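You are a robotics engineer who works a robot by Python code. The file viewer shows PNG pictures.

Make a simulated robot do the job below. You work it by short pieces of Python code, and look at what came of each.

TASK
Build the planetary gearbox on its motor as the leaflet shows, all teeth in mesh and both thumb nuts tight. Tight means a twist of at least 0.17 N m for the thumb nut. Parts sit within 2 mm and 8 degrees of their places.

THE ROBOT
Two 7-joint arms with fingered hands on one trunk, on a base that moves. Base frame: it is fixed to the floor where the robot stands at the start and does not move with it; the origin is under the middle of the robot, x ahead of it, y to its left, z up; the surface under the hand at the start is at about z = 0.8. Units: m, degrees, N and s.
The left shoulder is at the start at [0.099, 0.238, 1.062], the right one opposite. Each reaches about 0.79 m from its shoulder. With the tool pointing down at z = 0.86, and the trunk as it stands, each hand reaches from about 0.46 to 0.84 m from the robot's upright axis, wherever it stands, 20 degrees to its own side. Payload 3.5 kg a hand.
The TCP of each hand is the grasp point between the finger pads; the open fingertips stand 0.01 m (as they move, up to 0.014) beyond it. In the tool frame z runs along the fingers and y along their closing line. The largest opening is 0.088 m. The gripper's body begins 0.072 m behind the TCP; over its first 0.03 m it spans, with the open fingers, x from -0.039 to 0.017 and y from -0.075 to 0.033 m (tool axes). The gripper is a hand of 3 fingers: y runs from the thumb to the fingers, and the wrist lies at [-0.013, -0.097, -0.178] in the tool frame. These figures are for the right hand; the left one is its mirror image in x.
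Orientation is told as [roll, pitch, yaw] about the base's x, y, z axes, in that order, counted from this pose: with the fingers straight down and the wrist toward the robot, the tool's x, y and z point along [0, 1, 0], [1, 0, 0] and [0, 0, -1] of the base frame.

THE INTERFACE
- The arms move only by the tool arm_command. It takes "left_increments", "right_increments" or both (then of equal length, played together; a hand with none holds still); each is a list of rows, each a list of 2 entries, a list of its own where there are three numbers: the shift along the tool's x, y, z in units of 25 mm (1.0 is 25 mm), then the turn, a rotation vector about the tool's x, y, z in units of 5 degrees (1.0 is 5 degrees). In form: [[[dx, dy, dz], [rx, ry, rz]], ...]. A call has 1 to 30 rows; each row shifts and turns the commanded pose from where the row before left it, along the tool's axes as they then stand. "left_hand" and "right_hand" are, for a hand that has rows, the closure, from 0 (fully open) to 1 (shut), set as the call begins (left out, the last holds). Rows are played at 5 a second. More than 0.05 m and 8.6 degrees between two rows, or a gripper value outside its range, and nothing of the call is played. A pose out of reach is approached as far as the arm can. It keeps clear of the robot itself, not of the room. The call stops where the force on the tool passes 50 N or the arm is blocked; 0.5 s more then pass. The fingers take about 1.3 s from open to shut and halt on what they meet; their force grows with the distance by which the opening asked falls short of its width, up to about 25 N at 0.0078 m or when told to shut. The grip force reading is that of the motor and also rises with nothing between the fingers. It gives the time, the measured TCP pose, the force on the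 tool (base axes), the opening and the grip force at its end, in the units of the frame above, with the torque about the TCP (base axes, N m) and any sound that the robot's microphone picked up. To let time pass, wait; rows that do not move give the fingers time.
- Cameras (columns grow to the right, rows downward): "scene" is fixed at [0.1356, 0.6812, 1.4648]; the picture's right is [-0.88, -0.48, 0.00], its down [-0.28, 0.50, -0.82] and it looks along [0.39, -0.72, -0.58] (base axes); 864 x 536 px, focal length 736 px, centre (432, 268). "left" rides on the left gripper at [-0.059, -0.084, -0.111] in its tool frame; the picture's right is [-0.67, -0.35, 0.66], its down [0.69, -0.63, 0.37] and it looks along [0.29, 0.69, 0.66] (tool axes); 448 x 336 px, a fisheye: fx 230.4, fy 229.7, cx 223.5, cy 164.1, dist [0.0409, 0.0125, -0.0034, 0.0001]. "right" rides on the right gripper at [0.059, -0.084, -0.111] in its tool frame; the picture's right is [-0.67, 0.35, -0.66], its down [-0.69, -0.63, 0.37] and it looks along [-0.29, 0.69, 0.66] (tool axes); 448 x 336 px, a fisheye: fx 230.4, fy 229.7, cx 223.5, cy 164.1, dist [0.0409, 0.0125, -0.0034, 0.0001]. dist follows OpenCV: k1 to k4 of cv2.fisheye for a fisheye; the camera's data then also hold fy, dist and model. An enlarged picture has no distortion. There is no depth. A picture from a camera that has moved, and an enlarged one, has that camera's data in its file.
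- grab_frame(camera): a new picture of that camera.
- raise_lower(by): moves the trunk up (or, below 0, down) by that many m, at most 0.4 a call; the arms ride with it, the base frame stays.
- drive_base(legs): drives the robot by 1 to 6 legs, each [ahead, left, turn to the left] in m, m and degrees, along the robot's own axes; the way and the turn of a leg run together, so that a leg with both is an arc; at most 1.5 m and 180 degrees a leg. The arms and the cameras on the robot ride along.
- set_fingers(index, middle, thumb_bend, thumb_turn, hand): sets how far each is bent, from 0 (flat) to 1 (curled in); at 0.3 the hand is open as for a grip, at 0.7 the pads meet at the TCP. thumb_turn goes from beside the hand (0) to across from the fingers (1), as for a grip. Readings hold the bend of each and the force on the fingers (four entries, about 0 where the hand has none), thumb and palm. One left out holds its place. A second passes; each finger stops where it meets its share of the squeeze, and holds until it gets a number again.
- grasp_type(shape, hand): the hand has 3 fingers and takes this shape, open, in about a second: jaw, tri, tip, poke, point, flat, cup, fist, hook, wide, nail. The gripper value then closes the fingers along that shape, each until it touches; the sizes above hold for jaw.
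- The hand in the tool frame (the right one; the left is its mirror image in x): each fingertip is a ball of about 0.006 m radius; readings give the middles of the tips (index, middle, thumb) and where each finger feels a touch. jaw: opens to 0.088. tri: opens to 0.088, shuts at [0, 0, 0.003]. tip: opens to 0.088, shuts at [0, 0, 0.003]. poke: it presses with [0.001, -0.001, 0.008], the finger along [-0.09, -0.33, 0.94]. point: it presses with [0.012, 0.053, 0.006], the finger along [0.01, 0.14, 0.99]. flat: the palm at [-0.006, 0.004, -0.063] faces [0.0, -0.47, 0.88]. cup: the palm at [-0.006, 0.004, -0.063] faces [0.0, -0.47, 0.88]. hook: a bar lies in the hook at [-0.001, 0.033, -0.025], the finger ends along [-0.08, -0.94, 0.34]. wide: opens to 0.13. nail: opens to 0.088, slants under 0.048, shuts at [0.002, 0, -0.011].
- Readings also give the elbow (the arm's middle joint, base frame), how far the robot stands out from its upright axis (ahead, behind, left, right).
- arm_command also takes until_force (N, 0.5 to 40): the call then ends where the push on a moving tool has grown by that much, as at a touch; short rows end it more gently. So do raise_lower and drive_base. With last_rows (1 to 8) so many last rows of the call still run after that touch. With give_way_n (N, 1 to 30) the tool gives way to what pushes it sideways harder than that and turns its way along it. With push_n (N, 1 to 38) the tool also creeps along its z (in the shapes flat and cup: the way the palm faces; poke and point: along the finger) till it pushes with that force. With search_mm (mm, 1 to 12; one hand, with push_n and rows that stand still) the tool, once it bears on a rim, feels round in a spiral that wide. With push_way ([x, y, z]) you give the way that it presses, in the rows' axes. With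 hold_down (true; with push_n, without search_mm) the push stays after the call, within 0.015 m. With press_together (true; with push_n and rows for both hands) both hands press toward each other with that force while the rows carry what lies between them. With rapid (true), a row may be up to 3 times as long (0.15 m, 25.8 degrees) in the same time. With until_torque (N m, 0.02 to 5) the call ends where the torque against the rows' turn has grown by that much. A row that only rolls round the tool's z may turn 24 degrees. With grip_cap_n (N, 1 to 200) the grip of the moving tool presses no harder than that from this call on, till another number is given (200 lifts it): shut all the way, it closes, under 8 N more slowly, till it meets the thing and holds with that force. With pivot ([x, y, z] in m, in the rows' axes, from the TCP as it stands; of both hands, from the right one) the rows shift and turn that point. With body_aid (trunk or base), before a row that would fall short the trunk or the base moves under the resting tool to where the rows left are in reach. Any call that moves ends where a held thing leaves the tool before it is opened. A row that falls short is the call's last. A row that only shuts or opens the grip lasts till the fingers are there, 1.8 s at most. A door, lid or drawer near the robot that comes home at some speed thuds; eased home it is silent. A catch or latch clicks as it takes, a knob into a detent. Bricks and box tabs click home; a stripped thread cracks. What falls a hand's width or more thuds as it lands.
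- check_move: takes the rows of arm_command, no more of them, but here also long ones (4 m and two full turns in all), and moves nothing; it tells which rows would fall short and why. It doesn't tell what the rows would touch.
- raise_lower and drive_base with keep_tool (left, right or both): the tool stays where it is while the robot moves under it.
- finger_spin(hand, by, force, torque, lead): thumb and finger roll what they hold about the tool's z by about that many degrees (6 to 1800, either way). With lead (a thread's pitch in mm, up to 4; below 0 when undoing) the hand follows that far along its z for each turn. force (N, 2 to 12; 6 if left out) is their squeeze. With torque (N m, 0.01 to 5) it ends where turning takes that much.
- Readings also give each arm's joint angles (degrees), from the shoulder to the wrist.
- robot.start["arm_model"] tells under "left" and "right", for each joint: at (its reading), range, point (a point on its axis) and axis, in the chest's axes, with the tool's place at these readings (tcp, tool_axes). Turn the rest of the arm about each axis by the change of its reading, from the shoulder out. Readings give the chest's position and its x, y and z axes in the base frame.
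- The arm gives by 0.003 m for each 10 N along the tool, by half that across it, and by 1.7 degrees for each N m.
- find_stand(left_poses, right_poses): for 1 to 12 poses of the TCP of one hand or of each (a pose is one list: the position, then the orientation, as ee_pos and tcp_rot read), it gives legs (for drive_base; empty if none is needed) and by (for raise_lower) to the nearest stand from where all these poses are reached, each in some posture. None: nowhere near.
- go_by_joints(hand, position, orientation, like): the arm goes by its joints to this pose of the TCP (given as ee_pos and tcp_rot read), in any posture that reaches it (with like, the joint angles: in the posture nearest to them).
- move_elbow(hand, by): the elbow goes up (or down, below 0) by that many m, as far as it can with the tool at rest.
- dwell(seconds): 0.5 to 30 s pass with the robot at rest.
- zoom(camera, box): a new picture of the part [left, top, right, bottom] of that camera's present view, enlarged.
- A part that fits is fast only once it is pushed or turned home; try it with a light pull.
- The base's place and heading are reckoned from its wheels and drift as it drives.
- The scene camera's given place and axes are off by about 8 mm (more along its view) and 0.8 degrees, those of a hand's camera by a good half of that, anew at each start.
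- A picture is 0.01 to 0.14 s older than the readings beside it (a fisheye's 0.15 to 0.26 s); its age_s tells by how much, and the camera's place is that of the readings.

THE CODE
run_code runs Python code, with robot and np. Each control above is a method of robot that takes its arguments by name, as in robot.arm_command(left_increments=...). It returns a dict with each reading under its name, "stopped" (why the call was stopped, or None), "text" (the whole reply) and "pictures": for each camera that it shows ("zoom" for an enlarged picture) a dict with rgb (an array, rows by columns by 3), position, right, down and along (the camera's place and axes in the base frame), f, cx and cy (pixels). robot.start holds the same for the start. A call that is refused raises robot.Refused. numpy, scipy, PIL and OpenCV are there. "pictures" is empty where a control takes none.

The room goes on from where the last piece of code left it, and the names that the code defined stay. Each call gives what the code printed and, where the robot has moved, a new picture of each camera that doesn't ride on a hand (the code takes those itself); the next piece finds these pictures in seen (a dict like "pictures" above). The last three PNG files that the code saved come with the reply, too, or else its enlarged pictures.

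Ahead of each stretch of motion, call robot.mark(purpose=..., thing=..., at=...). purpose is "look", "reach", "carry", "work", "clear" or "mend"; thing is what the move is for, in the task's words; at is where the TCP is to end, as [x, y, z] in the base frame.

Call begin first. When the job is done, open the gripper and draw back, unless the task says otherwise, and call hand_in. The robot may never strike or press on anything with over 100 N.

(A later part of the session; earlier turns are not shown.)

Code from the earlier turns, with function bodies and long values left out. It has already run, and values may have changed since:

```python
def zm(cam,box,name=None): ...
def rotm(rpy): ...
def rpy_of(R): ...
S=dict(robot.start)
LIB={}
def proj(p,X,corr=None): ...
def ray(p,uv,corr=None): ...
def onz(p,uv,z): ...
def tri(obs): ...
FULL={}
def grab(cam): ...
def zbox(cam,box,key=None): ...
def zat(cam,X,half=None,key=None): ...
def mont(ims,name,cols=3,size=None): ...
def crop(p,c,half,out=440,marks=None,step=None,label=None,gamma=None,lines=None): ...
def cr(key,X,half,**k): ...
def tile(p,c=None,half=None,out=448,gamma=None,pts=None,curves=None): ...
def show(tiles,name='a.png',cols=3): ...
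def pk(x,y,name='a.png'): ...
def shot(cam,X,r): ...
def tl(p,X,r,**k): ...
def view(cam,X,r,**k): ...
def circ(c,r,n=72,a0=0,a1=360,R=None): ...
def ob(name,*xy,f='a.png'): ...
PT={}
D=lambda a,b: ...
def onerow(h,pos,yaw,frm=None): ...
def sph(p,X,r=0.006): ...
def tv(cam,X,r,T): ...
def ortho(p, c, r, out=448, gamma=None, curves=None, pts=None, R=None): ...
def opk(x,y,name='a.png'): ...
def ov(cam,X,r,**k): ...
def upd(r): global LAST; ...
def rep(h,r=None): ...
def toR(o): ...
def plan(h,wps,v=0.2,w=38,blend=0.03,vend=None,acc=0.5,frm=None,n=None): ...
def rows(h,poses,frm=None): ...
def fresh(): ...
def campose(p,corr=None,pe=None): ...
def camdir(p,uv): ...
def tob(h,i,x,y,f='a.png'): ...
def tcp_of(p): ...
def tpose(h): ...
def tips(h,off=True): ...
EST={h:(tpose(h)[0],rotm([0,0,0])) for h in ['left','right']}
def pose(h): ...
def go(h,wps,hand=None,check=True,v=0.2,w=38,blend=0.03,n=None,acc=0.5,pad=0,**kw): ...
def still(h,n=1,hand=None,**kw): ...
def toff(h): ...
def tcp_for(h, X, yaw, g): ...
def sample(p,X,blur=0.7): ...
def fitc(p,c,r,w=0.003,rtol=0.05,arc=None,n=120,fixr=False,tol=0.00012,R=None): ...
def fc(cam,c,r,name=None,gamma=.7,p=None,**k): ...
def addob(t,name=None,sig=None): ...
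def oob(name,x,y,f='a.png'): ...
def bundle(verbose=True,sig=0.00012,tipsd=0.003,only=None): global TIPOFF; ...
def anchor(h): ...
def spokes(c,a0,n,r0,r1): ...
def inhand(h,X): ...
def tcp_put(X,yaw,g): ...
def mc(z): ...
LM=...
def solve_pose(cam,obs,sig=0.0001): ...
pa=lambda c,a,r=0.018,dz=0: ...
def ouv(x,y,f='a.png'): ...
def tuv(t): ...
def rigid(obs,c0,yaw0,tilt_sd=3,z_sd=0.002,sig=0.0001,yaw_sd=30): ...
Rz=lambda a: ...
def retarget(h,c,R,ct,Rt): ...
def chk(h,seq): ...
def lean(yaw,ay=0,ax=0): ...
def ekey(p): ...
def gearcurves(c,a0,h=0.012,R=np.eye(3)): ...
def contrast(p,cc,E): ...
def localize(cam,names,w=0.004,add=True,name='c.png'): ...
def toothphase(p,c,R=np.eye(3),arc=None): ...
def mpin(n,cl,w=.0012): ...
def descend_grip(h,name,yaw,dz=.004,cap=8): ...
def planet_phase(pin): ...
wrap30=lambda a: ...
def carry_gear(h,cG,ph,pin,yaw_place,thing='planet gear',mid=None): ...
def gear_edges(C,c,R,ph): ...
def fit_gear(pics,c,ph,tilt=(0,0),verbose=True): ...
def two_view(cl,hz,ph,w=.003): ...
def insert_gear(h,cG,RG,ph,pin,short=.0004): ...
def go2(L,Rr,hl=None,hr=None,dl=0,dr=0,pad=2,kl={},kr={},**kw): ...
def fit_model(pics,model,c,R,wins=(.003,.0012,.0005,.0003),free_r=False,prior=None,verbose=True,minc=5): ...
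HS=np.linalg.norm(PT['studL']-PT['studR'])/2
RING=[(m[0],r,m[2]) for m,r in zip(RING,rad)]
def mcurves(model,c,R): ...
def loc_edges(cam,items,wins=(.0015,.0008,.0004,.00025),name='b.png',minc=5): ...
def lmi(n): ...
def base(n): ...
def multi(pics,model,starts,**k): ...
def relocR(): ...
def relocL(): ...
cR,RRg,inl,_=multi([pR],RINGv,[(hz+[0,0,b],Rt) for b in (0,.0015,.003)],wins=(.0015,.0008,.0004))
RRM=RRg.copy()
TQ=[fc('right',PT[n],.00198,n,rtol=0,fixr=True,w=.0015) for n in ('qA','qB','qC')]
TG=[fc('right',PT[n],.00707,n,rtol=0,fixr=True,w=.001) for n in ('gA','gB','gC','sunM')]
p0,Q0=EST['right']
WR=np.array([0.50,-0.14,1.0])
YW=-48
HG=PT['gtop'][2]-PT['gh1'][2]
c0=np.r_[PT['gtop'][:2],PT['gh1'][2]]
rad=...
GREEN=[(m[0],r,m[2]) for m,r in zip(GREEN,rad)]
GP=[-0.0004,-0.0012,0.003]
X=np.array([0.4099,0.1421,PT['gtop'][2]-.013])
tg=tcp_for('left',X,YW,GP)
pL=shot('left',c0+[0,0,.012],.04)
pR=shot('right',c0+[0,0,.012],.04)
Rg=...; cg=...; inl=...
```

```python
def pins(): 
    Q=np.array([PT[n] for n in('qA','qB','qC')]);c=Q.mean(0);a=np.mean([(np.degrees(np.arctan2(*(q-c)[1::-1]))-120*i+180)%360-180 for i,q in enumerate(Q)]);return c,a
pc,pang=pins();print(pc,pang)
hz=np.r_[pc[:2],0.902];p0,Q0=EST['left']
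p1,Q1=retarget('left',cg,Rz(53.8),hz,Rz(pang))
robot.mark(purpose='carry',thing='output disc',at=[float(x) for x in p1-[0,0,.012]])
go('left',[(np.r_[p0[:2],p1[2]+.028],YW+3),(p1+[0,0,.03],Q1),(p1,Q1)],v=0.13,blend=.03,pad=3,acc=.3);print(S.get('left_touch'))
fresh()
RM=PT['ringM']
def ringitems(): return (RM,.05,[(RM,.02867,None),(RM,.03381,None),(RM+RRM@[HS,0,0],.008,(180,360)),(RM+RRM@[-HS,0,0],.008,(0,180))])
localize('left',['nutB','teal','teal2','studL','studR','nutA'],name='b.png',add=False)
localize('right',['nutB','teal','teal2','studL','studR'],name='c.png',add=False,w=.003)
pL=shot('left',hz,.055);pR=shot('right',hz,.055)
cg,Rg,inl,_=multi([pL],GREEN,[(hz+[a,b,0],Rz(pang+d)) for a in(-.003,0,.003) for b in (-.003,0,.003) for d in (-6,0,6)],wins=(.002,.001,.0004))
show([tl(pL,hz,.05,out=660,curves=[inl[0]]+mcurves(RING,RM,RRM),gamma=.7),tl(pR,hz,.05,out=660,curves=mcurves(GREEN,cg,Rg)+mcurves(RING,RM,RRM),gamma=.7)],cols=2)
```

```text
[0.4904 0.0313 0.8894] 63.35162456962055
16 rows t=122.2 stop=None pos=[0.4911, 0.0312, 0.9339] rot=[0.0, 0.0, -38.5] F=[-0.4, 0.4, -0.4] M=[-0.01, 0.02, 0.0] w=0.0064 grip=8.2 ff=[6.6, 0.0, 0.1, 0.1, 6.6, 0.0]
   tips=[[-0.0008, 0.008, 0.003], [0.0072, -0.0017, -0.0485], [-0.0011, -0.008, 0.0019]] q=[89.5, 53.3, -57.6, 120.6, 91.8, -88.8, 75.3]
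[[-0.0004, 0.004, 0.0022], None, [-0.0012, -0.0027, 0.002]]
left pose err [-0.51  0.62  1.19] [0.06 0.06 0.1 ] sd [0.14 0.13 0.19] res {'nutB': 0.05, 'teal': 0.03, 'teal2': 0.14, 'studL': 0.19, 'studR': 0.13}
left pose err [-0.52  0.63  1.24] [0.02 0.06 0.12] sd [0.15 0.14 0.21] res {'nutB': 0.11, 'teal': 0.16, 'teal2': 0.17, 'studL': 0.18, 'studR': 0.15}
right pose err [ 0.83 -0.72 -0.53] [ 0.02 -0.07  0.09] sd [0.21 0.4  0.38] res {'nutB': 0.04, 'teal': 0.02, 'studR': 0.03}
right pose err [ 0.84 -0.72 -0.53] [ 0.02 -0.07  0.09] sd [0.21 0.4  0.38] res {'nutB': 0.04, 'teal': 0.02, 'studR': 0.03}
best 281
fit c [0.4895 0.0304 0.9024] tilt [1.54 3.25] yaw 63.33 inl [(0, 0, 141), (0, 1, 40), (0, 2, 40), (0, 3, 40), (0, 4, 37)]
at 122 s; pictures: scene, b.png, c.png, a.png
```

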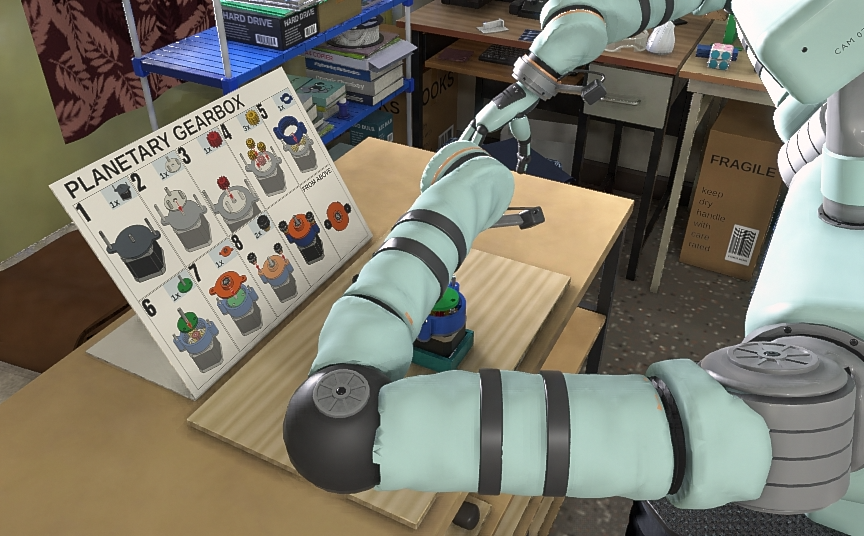

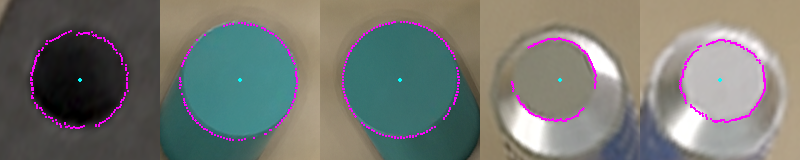

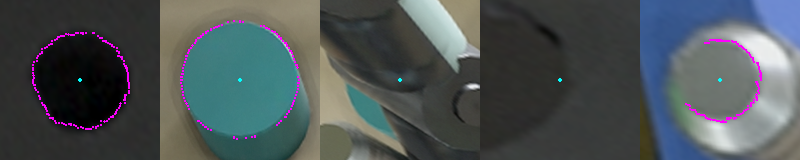

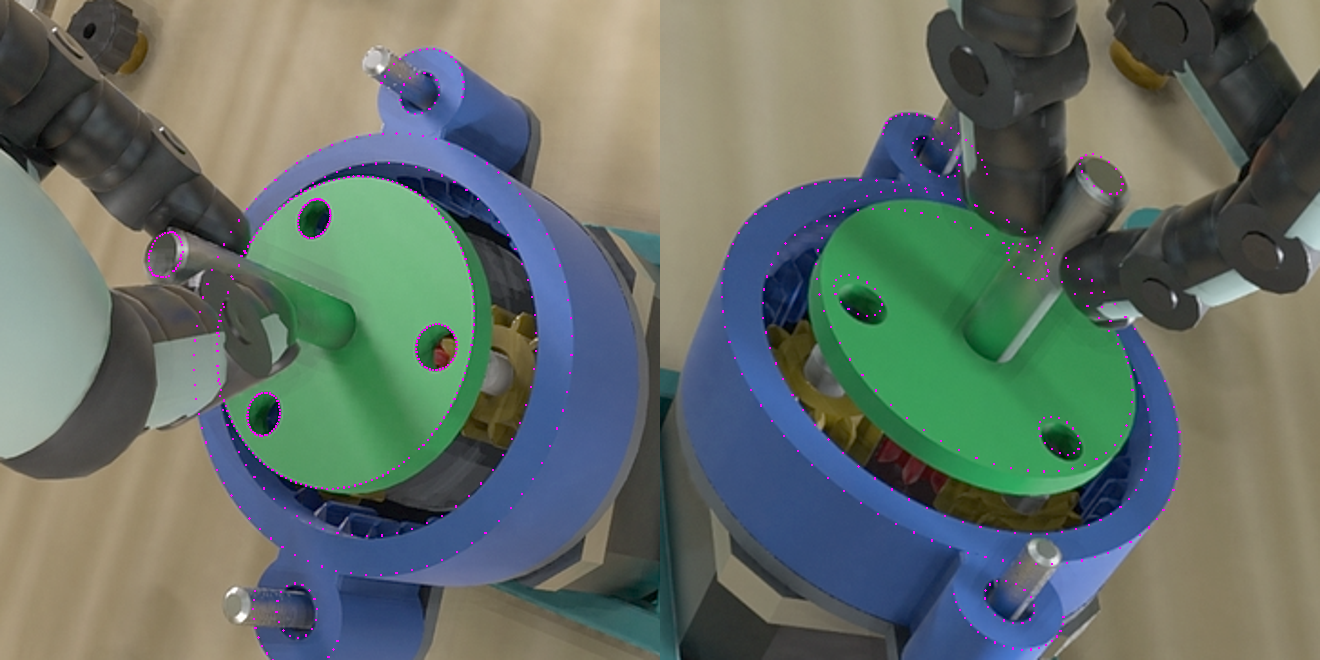

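```python
def reloc_ring():
    loc_edges('left',[ringitems(),lmi('studL'),lmi('studR'),lmi('teal')],wins=(.0015,.0008,.0004,.00025),name='b.png')
    loc_edges('right',[ringitems(),lmi('studR'),lmi('teal'),lmi('nutB')],wins=(.0015,.0008,.0004,.00025),name='c.png')
def green_report(cg,Rg,TH=.006):
    for i,n in enumerate(('qA','qB','qC')): print(n,np.round((cg+Rg@pa([0,0,0],120*i,.018,-TH)-PT[n])*1000,2))
reloc_ring()
cg,Rg,inl,_=fit_model([pL,pR],GREEN,cg,Rg,wins=(.001,.0005,.00025));green_report(cg,Rg)
anchor('left')
hz=np.r_[pc[:2],pc[2]+.006+.002]
p1,Q1=retarget('left',cg,Rg,hz,Rz(pang))
go('left',[(p1,Q1)],v=0.02,w=8,pad=3)
fresh();reloc_ring()
pL=shot('left',hz,.055);pR=shot('right',hz,.055)
cg,Rg,inl,_=multi([pL,pR],GREEN,[(hz+[a,b,0],Rz(pang)) for a in(-.0015,0,.0015) for b in (-.0015,0,.0015)],wins=(.0015,.0008,.0004));green_report(cg,Rg)
show([tl(pL,hz,.045,out=660,curves=[inl[0],circ(cg-Rg[:,2]*.006,.0233,R=Rg)],gamma=.7),tl(pR,hz,.045,out=660,curves=[inl[1],circ(cg-Rg[:,2]*.006,.0233,R=Rg)],gamma=.7)],cols=2)
```

```text
left pose err [0.17 0.63 0.18] [-0.1  -0.05  0.03] inl ['114/114', '94/94', '28/28', '27/27', '28/30', '27/30', '78/78']
right pose err [ 0.72 -0.76 -1.16] [ 0.1  -0.15  0.05] inl ['103/103', '114/114', '29/29', '23/23', '30/30', '78/78', '30/30']
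fit c [0.4903 0.0303 0.9013] tilt [1.73 3.15] yaw 63.42 inl [(0, 0, 141), (0, 1, 40), (0, 2, 40), (0, 3, 40), (0, 4, 37), (1, 0, 144), (1, 1, 23), (1, 2, 39), (1, 3, 40), (1, 4, 38)] 
qA [-0.43 -0.67  5.95]
qB [-0.52 -0.84  6.85]
qC [-0.36 -0.93  4.9 ]
6 rows t=123.5 stop=None pos=[0.4891, 0.0345, 0.9288] rot=[0.8, -3.6, -38.7] F=[0.0, 0.2, -0.6] M=[0.02, -0.01, 0.02] w=0.0064 grip=8.2 ff=[6.3, 0.1, 0.1, 0.0, 6.3, 0.0]
   tips=[[-0.0008, 0.008, 0.003], [0.0072, -0.0017, -0.0485], [-0.0019, -0.0086, 0.0014]] q=[87.0, 54.5, -56.8, 123.9, 86.3, -87.1, 76.2]
left pose err [ 1.04 -0.29  0.13] [-0.14 -0.15  0.03] inl ['108/108', '95/96', '28/28', '28/28', '27/30', '27/30', '78/78']
right pose err [ 0.75 -0.87 -1.24] [ 0.15 -0.15  0.06] inl ['111/111', '106/106', '29/29', '21/21', '30/30', '78/78', '30/30']
best 545
fit c [0.49   0.0315 0.8968] tilt [-1.21 -0.38] yaw 70.72 inl [(0, 0, 141), (0, 1, 40), (0, 2, 40), (0, 3, 40), (0, 4, 32), (1, 0, 146), (1, 1, 25), (1, 2, 40), (1, 3, 40), (1, 4, 29)] 
qA [-2.52  1.06  1.07]
qB [-0.24 -2.25  1.33]
qC [1.51 1.29 1.75]
at 124 s; pictures: scene, b.png, c.png, a.png
```

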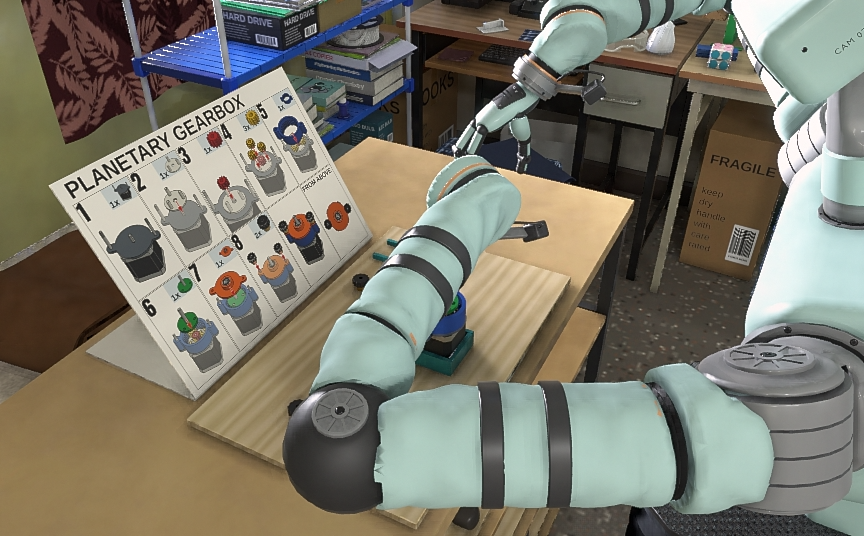

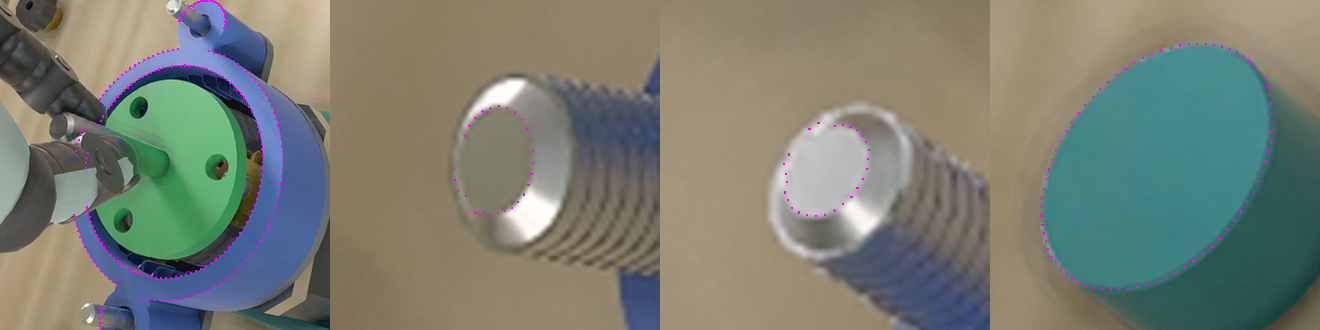

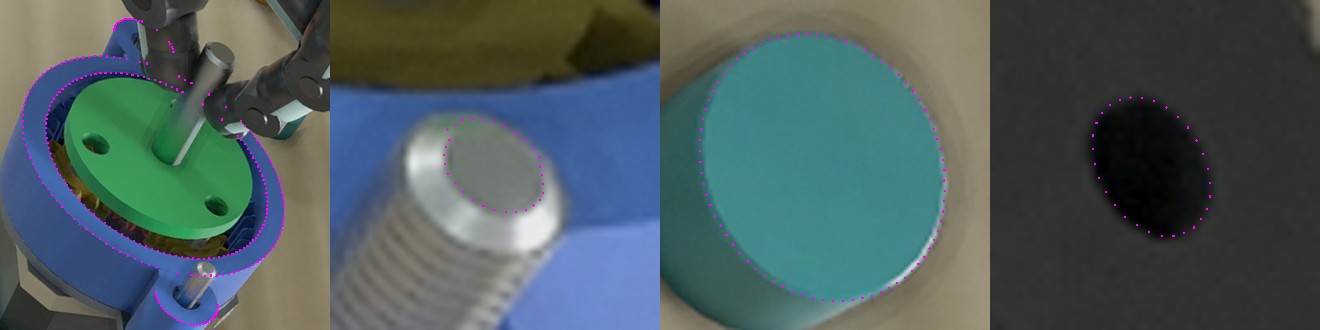

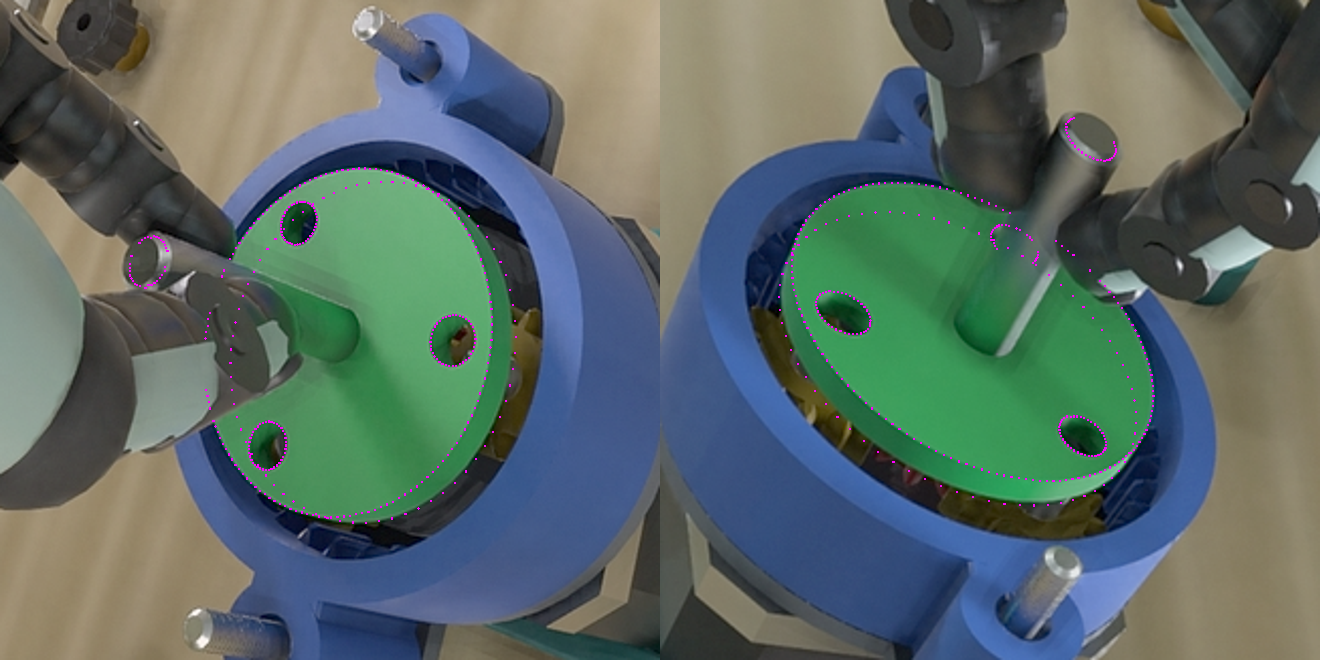

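```python
TH=.005
anchor('left')
hz=np.r_[pc[:2],pc[2]+TH+.0012]
p1,Q1=retarget('left',cg,Rg,hz,Rz(pang))
go('left',[(p1,Q1)],v=0.02,w=12,pad=2)
fresh();reloc_ring()
pL=shot('left',hz,.055);pR=shot('right',hz,.055)
cg,Rg,inl,_=multi([pL,pR],GREEN,[(hz+[a,b,0],Rz(pang+d)) for a,b in((0,0),(.001,0),(-.001,0),(0,.001),(0,-.001)) for d in (-4,0,4)],wins=(.0015,.0008,.0004));green_report(cg,Rg,TH)
show([tl(pL,hz,.045,out=660,curves=[inl[0],circ(cg-Rg[:,2]*TH,.0233,R=Rg)],gamma=.7),tl(pR,hz,.045,out=660,curves=[inl[1],circ(cg-Rg[:,2]*TH,.0233,R=Rg)],gamma=.7)],cols=2)
```

```text
6 rows t=124.8 stop=None pos=[0.4899, 0.0323, 0.9286] rot=[1.2, -2.6, -45.8] F=[0.6, 0.4, -1.1] M=[-0.02, -0.01, -0.01] w=0.0064 grip=8.7 ff=[6.4, 0.0, 0.0, 0.0, 6.3, 0.0]
   tips=[[-0.0008, 0.008, 0.003], [0.0072, -0.0017, -0.0485], [-0.0005, -0.0074, 0.0021]] q=[85.8, 54.4, -55.5, 121.8, 89.1, -83.5, 64.8]
left pose err [ 1.8  -0.66  0.03] [-0.14  0.01 -0.03] inl ['104/104', '94/94', '27/27', '27/27', '27/30', '24/26', '78/78']
right pose err [ 0.8  -0.57 -1.1 ] [ 0.05 -0.15  0.03] inl ['115/115', '98/98', '29/29', '16/16', '28/30', '78/78', '30/30']
best 547
fit c [0.4907 0.0307 0.8952] tilt [ 0.05 -0.17] yaw 61.34 inl [(0, 0, 141), (0, 1, 40), (0, 2, 40), (0, 3, 40), (0, 4, 37), (1, 0, 145), (1, 1, 26), (1, 2, 40), (1, 3, 40), (1, 4, 27)] 
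qA [ 0.86 -0.78  0.83]
qB [0.13 0.03 0.73]
qC [-0.18 -1.1   0.8 ]
at 125 s; pictures: scene, b.png, c.png, a.png
```

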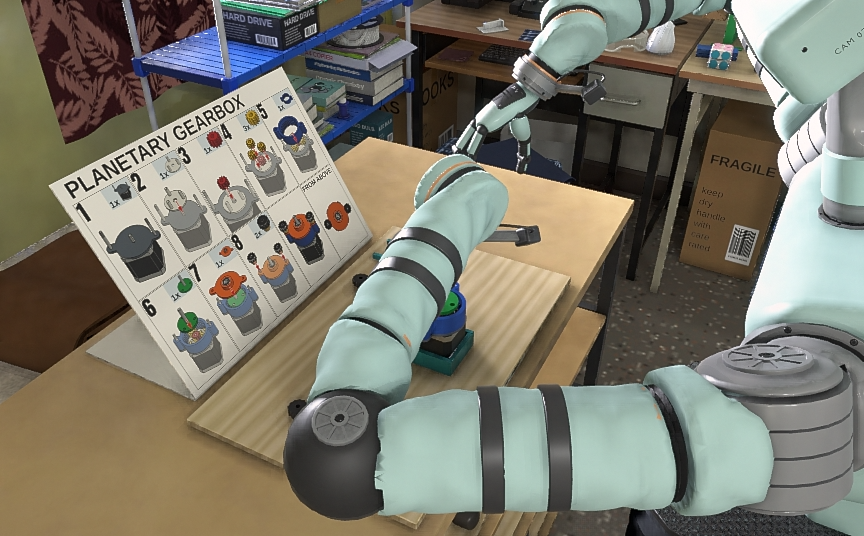

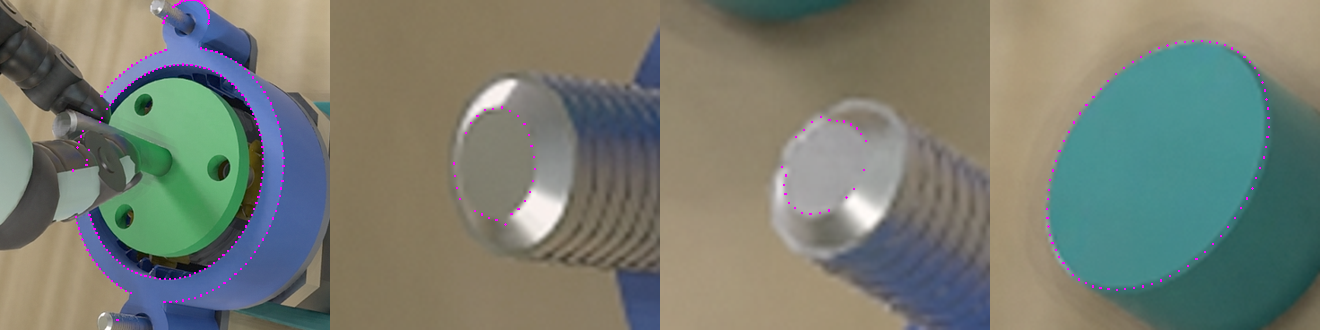

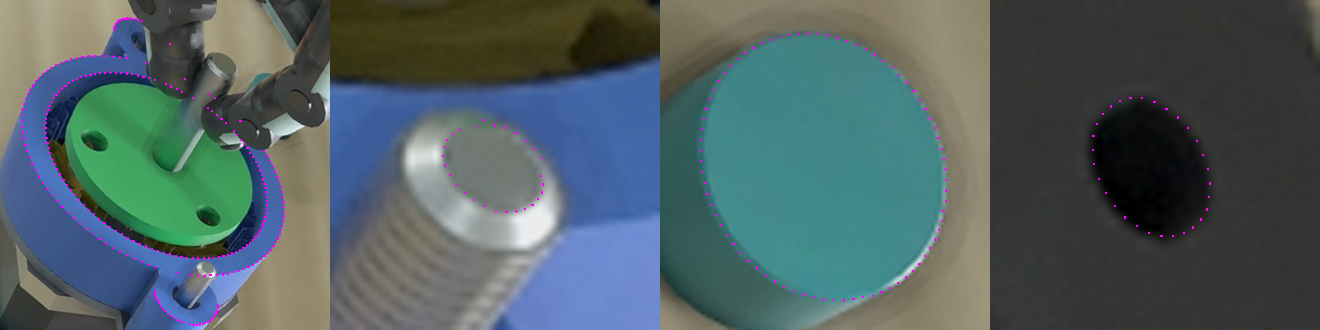

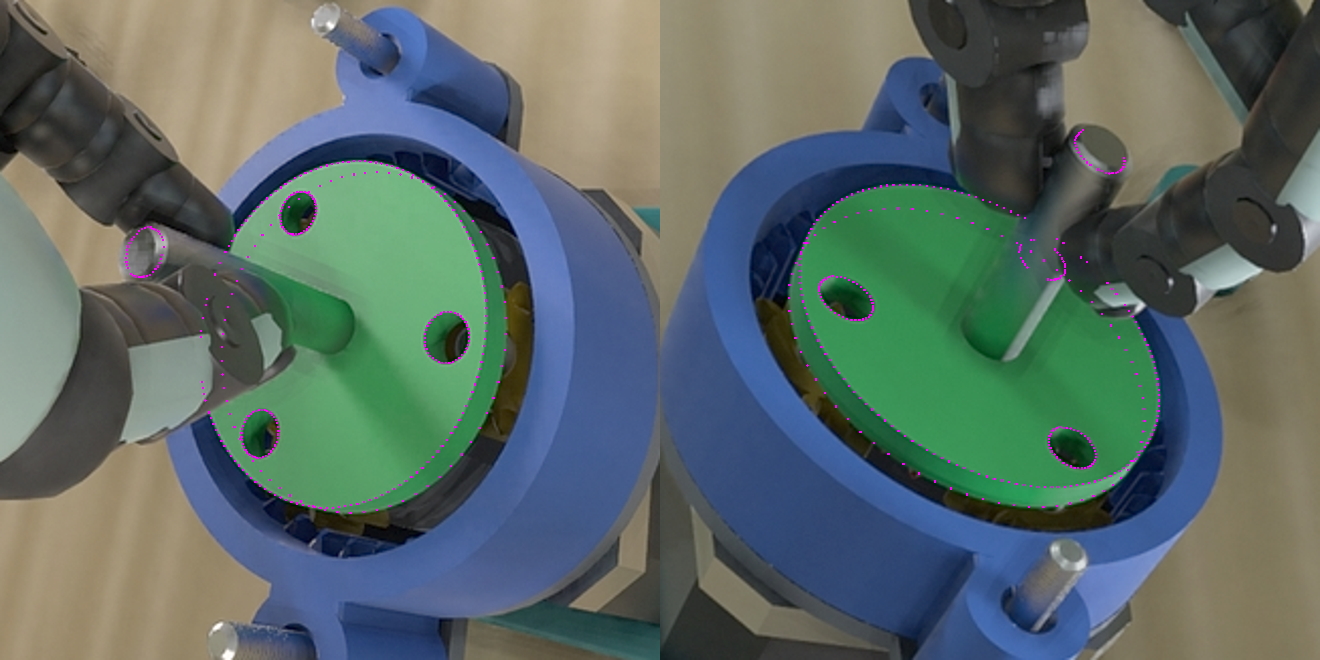

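```python
anchor('left')
hz=np.r_[pc[:2],cg[2]-.0004]
p1,Q1=retarget('left',cg,Rg,hz,Rz(pang));dz=hz[2]-(PT['sunM'][2]+TH)+.0006
go('left',[(p1,Q1),(p1-[0,0,dz],Q1)],v=0.007,w=8,blend=.0003,until_force=3,pad=2);print(S.get('left_mean force'))
hz=np.r_[pc[:2],PT['sunM'][2]+TH]
fresh();reloc_ring()
pL=shot('left',hz,.055);pR=shot('right',hz,.055)
cg,Rg,inl,_=multi([pL,pR],GREEN,[(hz+[0,0,b],Rz(pang+d)) for b in (0,.0015,.003,.005) for d in (-4,0,4)],wins=(.0015,.0008,.0004));green_report(cg,Rg,TH)
show([tl(pL,hz,.045,out=660,curves=[inl[0]],gamma=.7),tl(pR,hz,.045,out=660,curves=[inl[1]],gamma=.7)],cols=2)
```

```text
8 rows t=126.6 stop=None pos=[0.4897, 0.0333, 0.9206] rot=[1.3, -2.6, -44.0] F=[-1.2, -0.6, -0.2] M=[0.02, 0.0, -0.03] w=0.0064 grip=7.8 ff=[6.3, 0.0, 0.0, 0.0, 6.3, 0.0]
   tips=[[-0.0008, 0.008, 0.003], [0.0072, -0.0017, -0.0485], [-0.0005, -0.0074, 0.0021]] q=[85.5, 54.1, -56.3, 122.2, 87.4, -84.1, 67.7]
[0.02, -0.31, -0.47]
left pose err [0.08 1.27 0.6 ] [-0.16 -0.09 -0.06] inl ['101/101', '101/101', '27/27', '28/28', '27/30', '28/30', '78/78']
right pose err [ 0.87 -0.7  -1.1 ] [ 0.05 -0.13  0.09] inl ['99/99', '104/104', '29/29', '14/14', '30/30', '78/78', '30/30']
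best 539
fit c [0.4908 0.0314 0.8895] tilt [-1.05  0.19] yaw 63.14 inl [(0, 0, 144), (0, 1, 40), (0, 2, 40), (0, 3, 40), (0, 4, 38), (1, 0, 144), (1, 1, 24), (1, 2, 40), (1, 3, 40), (1, 4, 27)] 
qA [ 0.42  0.06 -5.2 ]
qB [ 0.22  0.05 -4.81]
qC [ 0.37 -0.21 -4.64]
at 127 s; pictures: scene, b.png, c.png, a.png
```

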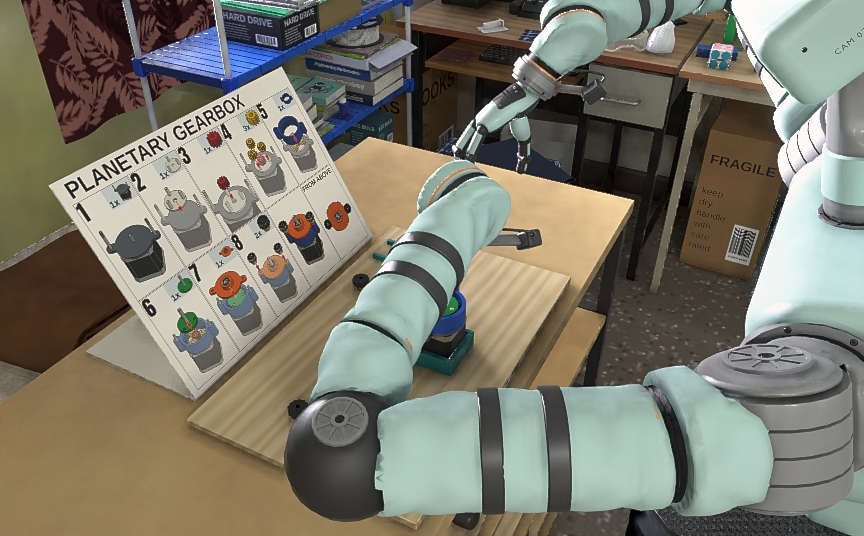

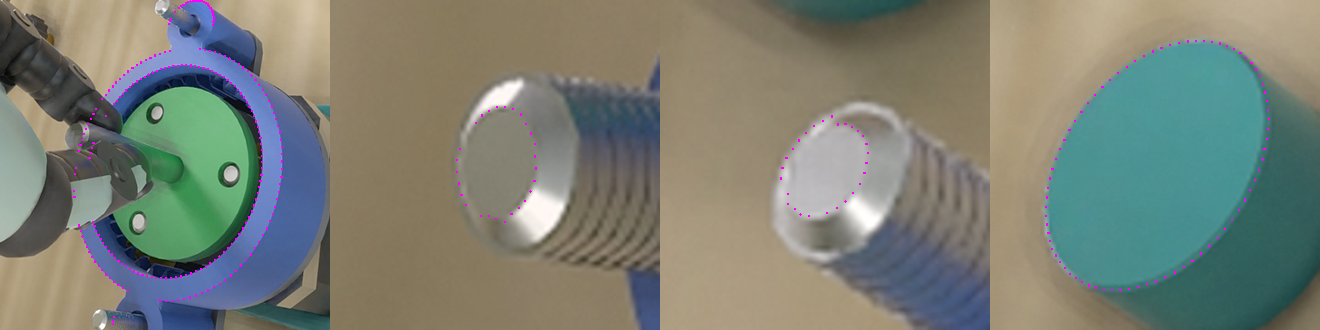

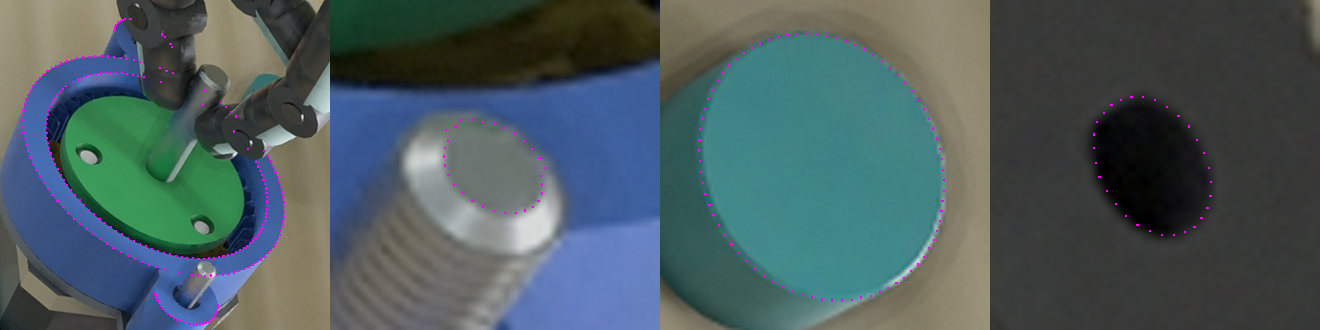

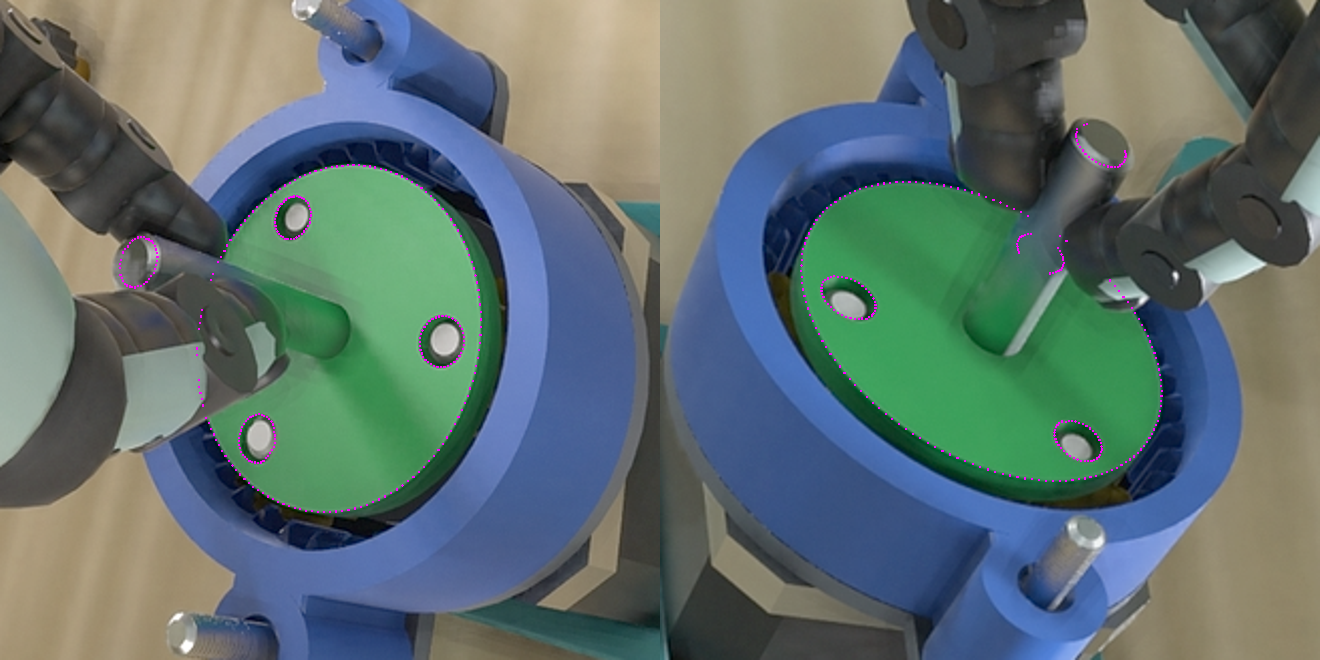

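```python
anchor('left');p0,Q0=EST['left']
robot.mark(purpose='clear',thing='output disc',at=[float(x) for x in p0+[0,0,.05]])
still('left',1,hand=0.72)
lc=np.r_[((PT['lidF']+PT['lidN'])/2)[:2],PT['lid'][2]];la=np.degrees(np.arctan2(*(PT['lidF']-PT['lidN'])[1::-1]));print(lc,la,PT['lid'],PT['lidF'])
YW=10;GJ=np.array([0.0015,-0.001,0.0035])
tg=tcp_for('left',lc-[0,0,.0025],YW,GJ)
robot.mark(purpose='reach',thing='lid',at=[float(x) for x in tg])
go('left',[(p0+[0,0,.045],-40),(tg+[0,-.01,.13],YW-8),(tg+[0,0,.03],YW)],v=0.2,blend=.04,hand=0.5)
upd(robot.grasp_type(shape='jaw',hand='left'));rep('left')
fresh();localize('left',['nutA','lidF','lidN','teal2','studL','studR','teal'],name='b.png',add=False)
loc_edges('right',[ringitems(),lmi('studR'),lmi('teal'),lmi('nutB')],wins=(.0015,.0008,.0004,.00025),name='c.png')
HB=PT['lid'][2]-PT['lidF'][2]
LID=[([0,0,0],.0337,None),([HS,0,0],.0028,None),([-HS,0,0],.0028,None),([HS,0,0],.008,(-90,90)),([-HS,0,0],.008,(90,270)),([0,0,HB],.0142,None),([0,0,HB],.0105,None),([0,0,HB],.0088,None),([0,0,HB],.006,None),([0,0,HB],.0041,None)]
c0=lc-[0,0,HB];pL=shot('left',c0,.055)
cl,Rl,inl,rad=fit_model([pL,LIB['0l_lid'],LIB['0s_lid']],LID,c0,Rz(la),wins=(.0008,.0005,.0003),free_r=True,prior=(.001,.001,.0005,.003,.003,.05))
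LID=[(m[0],r,m[2]) for m,r in zip(LID,rad)]
pR=shot('right',hz,.05);cg,Rg,inl2,_=fit_model([pR],GREEN,cg,Rg,wins=(.001,.0005,.00025));green_report(cg,Rg,TH)
show([tl(pL,c0,.052,out=660,curves=[inl[0]],gamma=.7),tl(pR,hz+[0,0,.01],.045,out=660,curves=[inl2[0]],gamma=.7)],cols=2)
print(tpose('left')[0],EST['left'][0],HB)
```

```text
t=128.0 stop=None pos=[0.4897, 0.0332, 0.9207] rot=[1.3, -2.6, -44.0] F=[0.3, 0.4, 0.6] M=[0.01, -0.03, 0.03] w=0.0243 grip=0.1 ff=[0.1, 0.1, 0.0, 0.0, 0.0, 0.0]
   tips=[[0.0006, 0.0188, 0.0027], [0.0072, -0.002, -0.0402], [0.0004, -0.0185, 0.0019]] q=[85.5, 54.1, -56.3, 122.2, 87.4, -84.1, 67.7]
[0.4605 0.2235 0.823 ] -1.0792748908730372 [0.4601 0.2236 0.823 ] [0.5013 0.2227 0.8138]
12 rows t=130.8 stop=None pos=[0.4591, 0.2228, 0.8569] rot=[-0.1, 0.1, 10.0] F=[0.2, -0.2, 0.8] M=[0.03, -0.02, 0.03] w=0.0433 grip=0.1 ff=[0.0, 0.1, 0.1, 0.0, 0.0, 0.1]
   tips=[[0.0004, 0.0274, 0.0028], [0.0072, -0.002, -0.0402], [0.0003, -0.0288, 0.0012]] q=[76.0, 80.5, -65.7, 140.0, 78.2, -99.1, 123.2]
t=131.7 stop=None pos=[0.4592, 0.2225, 0.8566] rot=[-0.1, 0.1, 10.0] F=[-0.2, -0.6, -0.2] M=[0.02, 0.0, -0.01] w=0.0858 grip=0.1 ff=[0.1, 0.0, 0.0, 0.1, 0.1, 0.0]
   tips=[[-0.005, 0.0497, 0.0021], [0.0098, 0.0438, 0.0041], [-0.0001, -0.0498, 0.001]] q=[76.0, 80.4, -65.7, 139.9, 78.1, -99.1, 123.2]
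left pose err [0.2  0.2  0.56] [-0.01 -0.01  0.02] sd [0.12 0.16 0.25] res {'nutA': 0.08, 'lidF': 0.03, 'lidN': 0.05, 'teal2': 0.09}
left pose err [0.2  0.2  0.56] [-0.01 -0.01  0.02] sd [0.12 0.16 0.25] res {'nutA': 0.08, 'lidF': 0.03, 'lidN': 0.05, 'teal2': 0.09}
right pose err [ 0.96  0.04 -0.93] [ 0.22 -0.14 -0.  ] inl ['113/113', '110/110', '29/29', '28/28', '30/30', '78/78', '30/30']
fit c [0.4604 0.2234 0.8136] tilt [-0.15 -0.08] yaw -1.03 inl [(0, 0, 117), (0, 1, 40), (0, 2, 40), (0, 3, 53), (0, 4, 50), (0, 5, 99), (0, 6, 72), (0, 7, 60), (0, 8, 40), (0, 9, 40), (1, 0, 138), (1, 1, 40), (1, 2, 40), (1, 3, 53), (1, 4, 53), (1, 5, 98), (1, 6, 72), (1, 7, 60), (1, 8, 40), (1, 9, 40), (2, 0, 138), (2, 1, 40), (2, 2, 37), (2, 3, 53), (2, 4, 53), (2, 5, 99), (2, 6, 71), (2, 7, 33), (2, 8, 28), (2, 9, 31)] [33.84  2.81  2.78  8.07  8.03 14.89 10.82  9.09  5.97  4.13]
fit c [0.49   0.0294 0.8909] tilt [-0.72  0.34] yaw 63.1 inl [(0, 0, 147), (0, 1, 19), (0, 2, 40), (0, 3, 40), (0, 4, 40)] 
qA [-0.37 -1.91 -3.8 ]
qB [-0.59 -1.91 -3.44]
qC [-0.46 -2.19 -3.42]
[0.4594 0.2232 0.8571] [0.4616 0.2237 0.8566] 0.0091790156324143
at 132 s; pictures: scene, b.png, c.png, a.png
```

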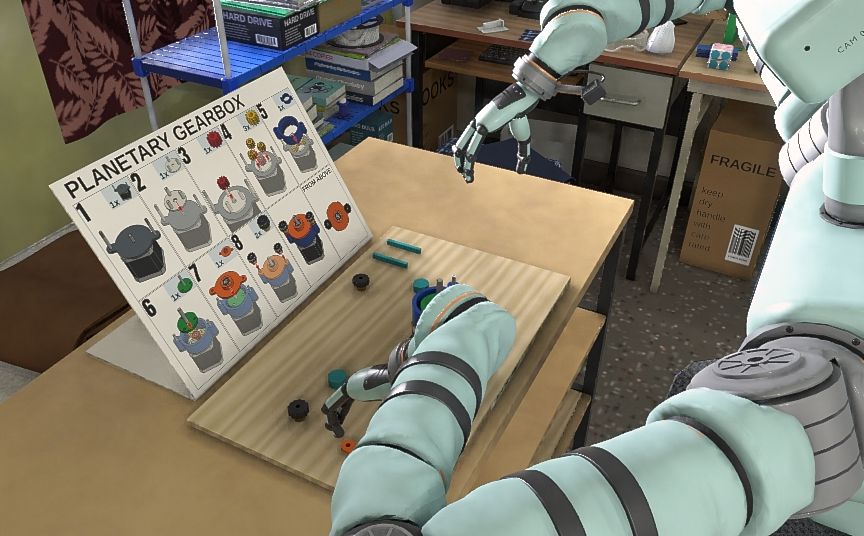

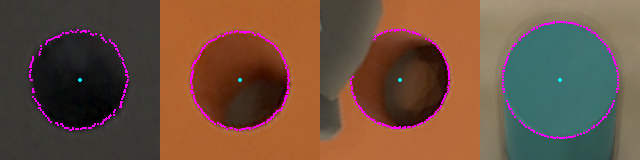

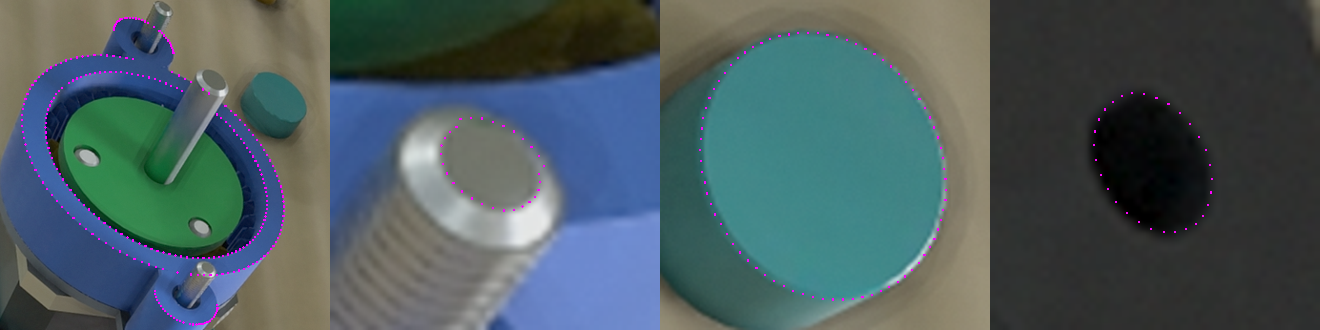

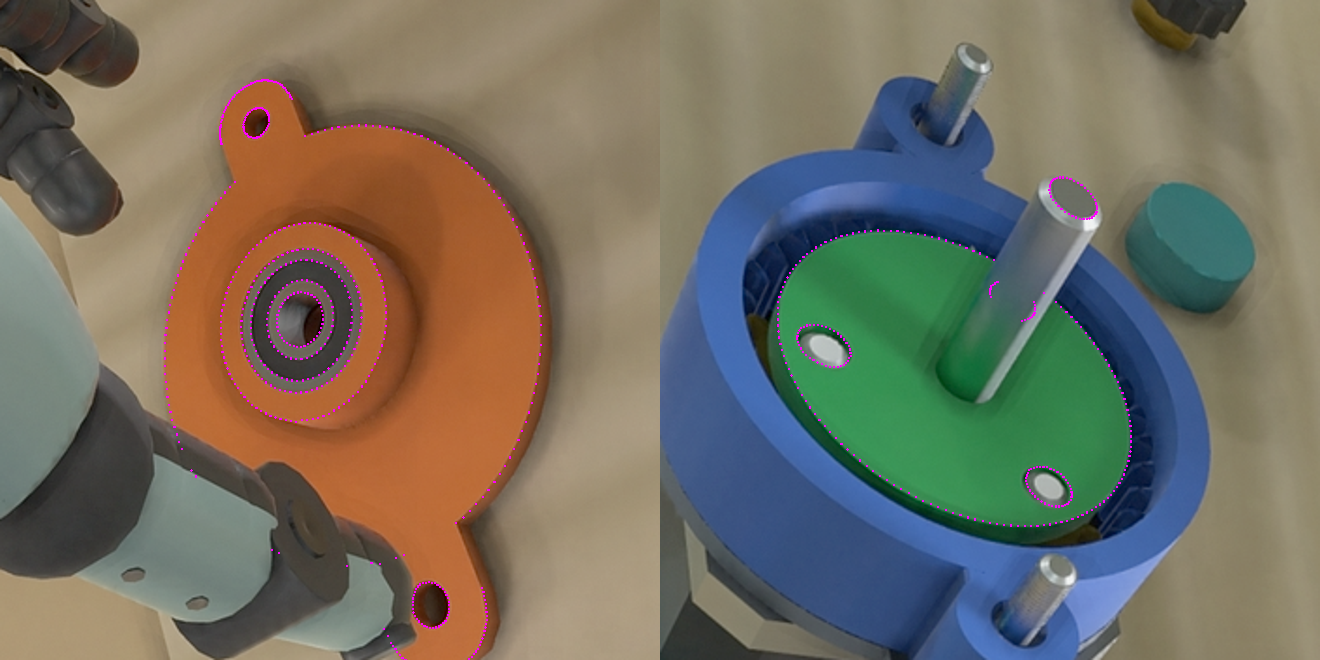

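```python
anchor('left');lc=cl+[0,0,HB]
tg=tcp_for('left',lc-[0,0,.0022],YW,GJ)
go('left',[(tg+[0,0,.018],YW),(tg,YW)],v=.035,blend=.005,hand=0.54,pad=2)
fresh();localize('left',['nutA','lidF','lidN','teal2'],name='b.png',add=False);tL=tips('left');print(tL-lc,tpose('left')[0]-tg)
show([tv('left',lc,.04,tL),tv('right',lc,.04,tL)])
```

```text
7 rows t=133.2 stop=None pos=[0.462, 0.2242, 0.8258] rot=[-0.1, 0.1, 10.0] F=[-0.7, -0.2, 1.5] M=[0.01, -0.02, -0.01] w=0.0399 grip=0.0 ff=[0.3, 0.1, 0.1, 0.0, 0.1, 0.1]
   tips=[[-0.0054, 0.0274, 0.0023], [0.009, 0.0265, 0.0023], [-0.0008, -0.0274, 0.0023]] q=[71.6, 78.2, -67.4, 138.1, 71.2, -97.1, 123.0]
left pose err [-0.2   0.62  1.79] [0.   0.01 0.01] sd [0.13 0.14 0.23] res {'nutA': 0.07, 'lidF': 0.07, 'lidN': 0.08, 'teal2': 0.08}
left pose err [-0.2   0.62  1.78] [0.   0.01 0.01] sd [0.13 0.14 0.23] res {'nutA': 0.07, 'lidF': 0.07, 'lidN': 0.08, 'teal2': 0.08}
[[ 0.0295 -0.0011 -0.0009]
 [ 0.0262  0.0129 -0.0009]
 [-0.0252 -0.006  -0.0009]] [0.0004 0.0008 0.0001]
at 133 s; pictures: scene, b.png, a.png
```

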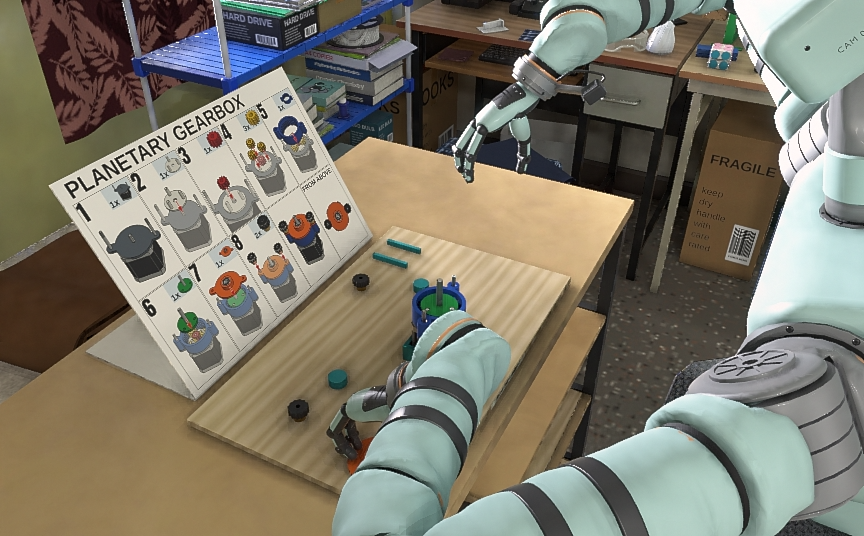

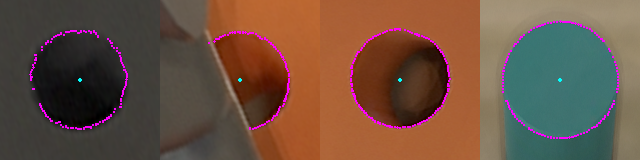

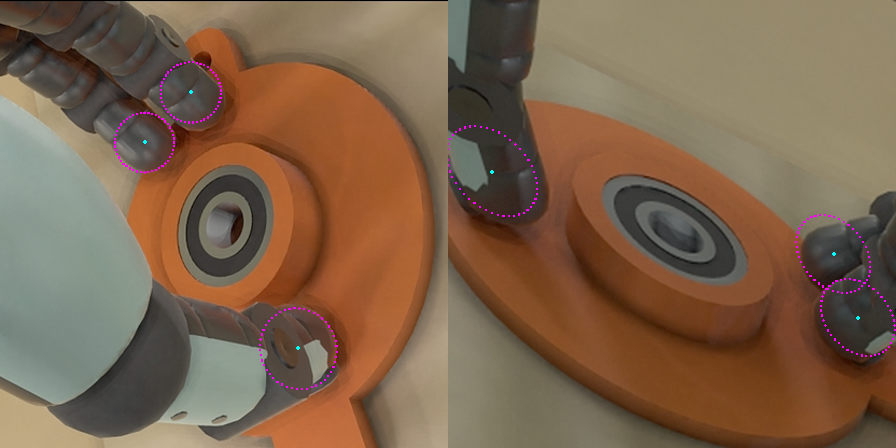

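```python
anchor('left');S.pop('left_touch',None)
still('left',3,hand=1.0,grip_cap_n=10);print(S.get('left_touch'))
fresh();localize('left',['nutA','teal2'],name='b.png',add=False)
pL=shot('left',cl,.055)
cl2,Rl2,inl,_=multi([pL],LID,[(cl+[a,b,0],Rl) for a in(-.002,0,.002) for b in (-.002,0,.002)],wins=(.0015,.0008,.0004));print((cl2-cl)*1000)
show([tl(pL,cl,.052,out=660,curves=[inl[0]],gamma=.7),view('right',lc,.04,out=660)],cols=2)
```

```text
t=134.5 stop=None pos=[0.4621, 0.2243, 0.8257] rot=[-0.1, 0.1, 10.0] F=[-0.9, -1.1, 0.3] M=[0.01, 0.0, 0.02] w=0.0248 grip=9.6 ff=[6.0, 2.7, 0.0, 0.0, 8.7, 0.0]
   tips=[[-0.0044, 0.0187, 0.0034], [0.009, 0.0163, 0.003], [-0.0004, -0.019, 0.0018]] q=[71.6, 78.2, -67.4, 138.1, 71.1, -97.1, 123.0]
[[-0.0044, 0.0156, 0.0029], [0.0071, 0.014, 0.0027], [-0.0003, -0.0147, 0.0018]]
left pose err [0.32 0.61 1.38] [-0.01 -0.02  0.02] sd [0.36 0.23 0.34] res {'nutA': 0.01, 'teal2': 0.01}
left pose err [0.32 0.61 1.38] [-0.01 -0.02  0.02] sd [0.36 0.23 0.34] res {'nutA': 0.01, 'teal2': 0.0}
best 559
fit c [0.4612 0.2238 0.8128] tilt [ 0.25 -0.34] yaw -1.37 inl [(0, 0, 108), (0, 1, 35), (0, 2, 40), (0, 3, 47), (0, 4, 53), (0, 5, 91), (0, 6, 72), (0, 7, 60), (0, 8, 40), (0, 9, 40)] 
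[ 0.8626  0.3454 -0.8846]
at 135 s; pictures: scene, b.png, a.png
```

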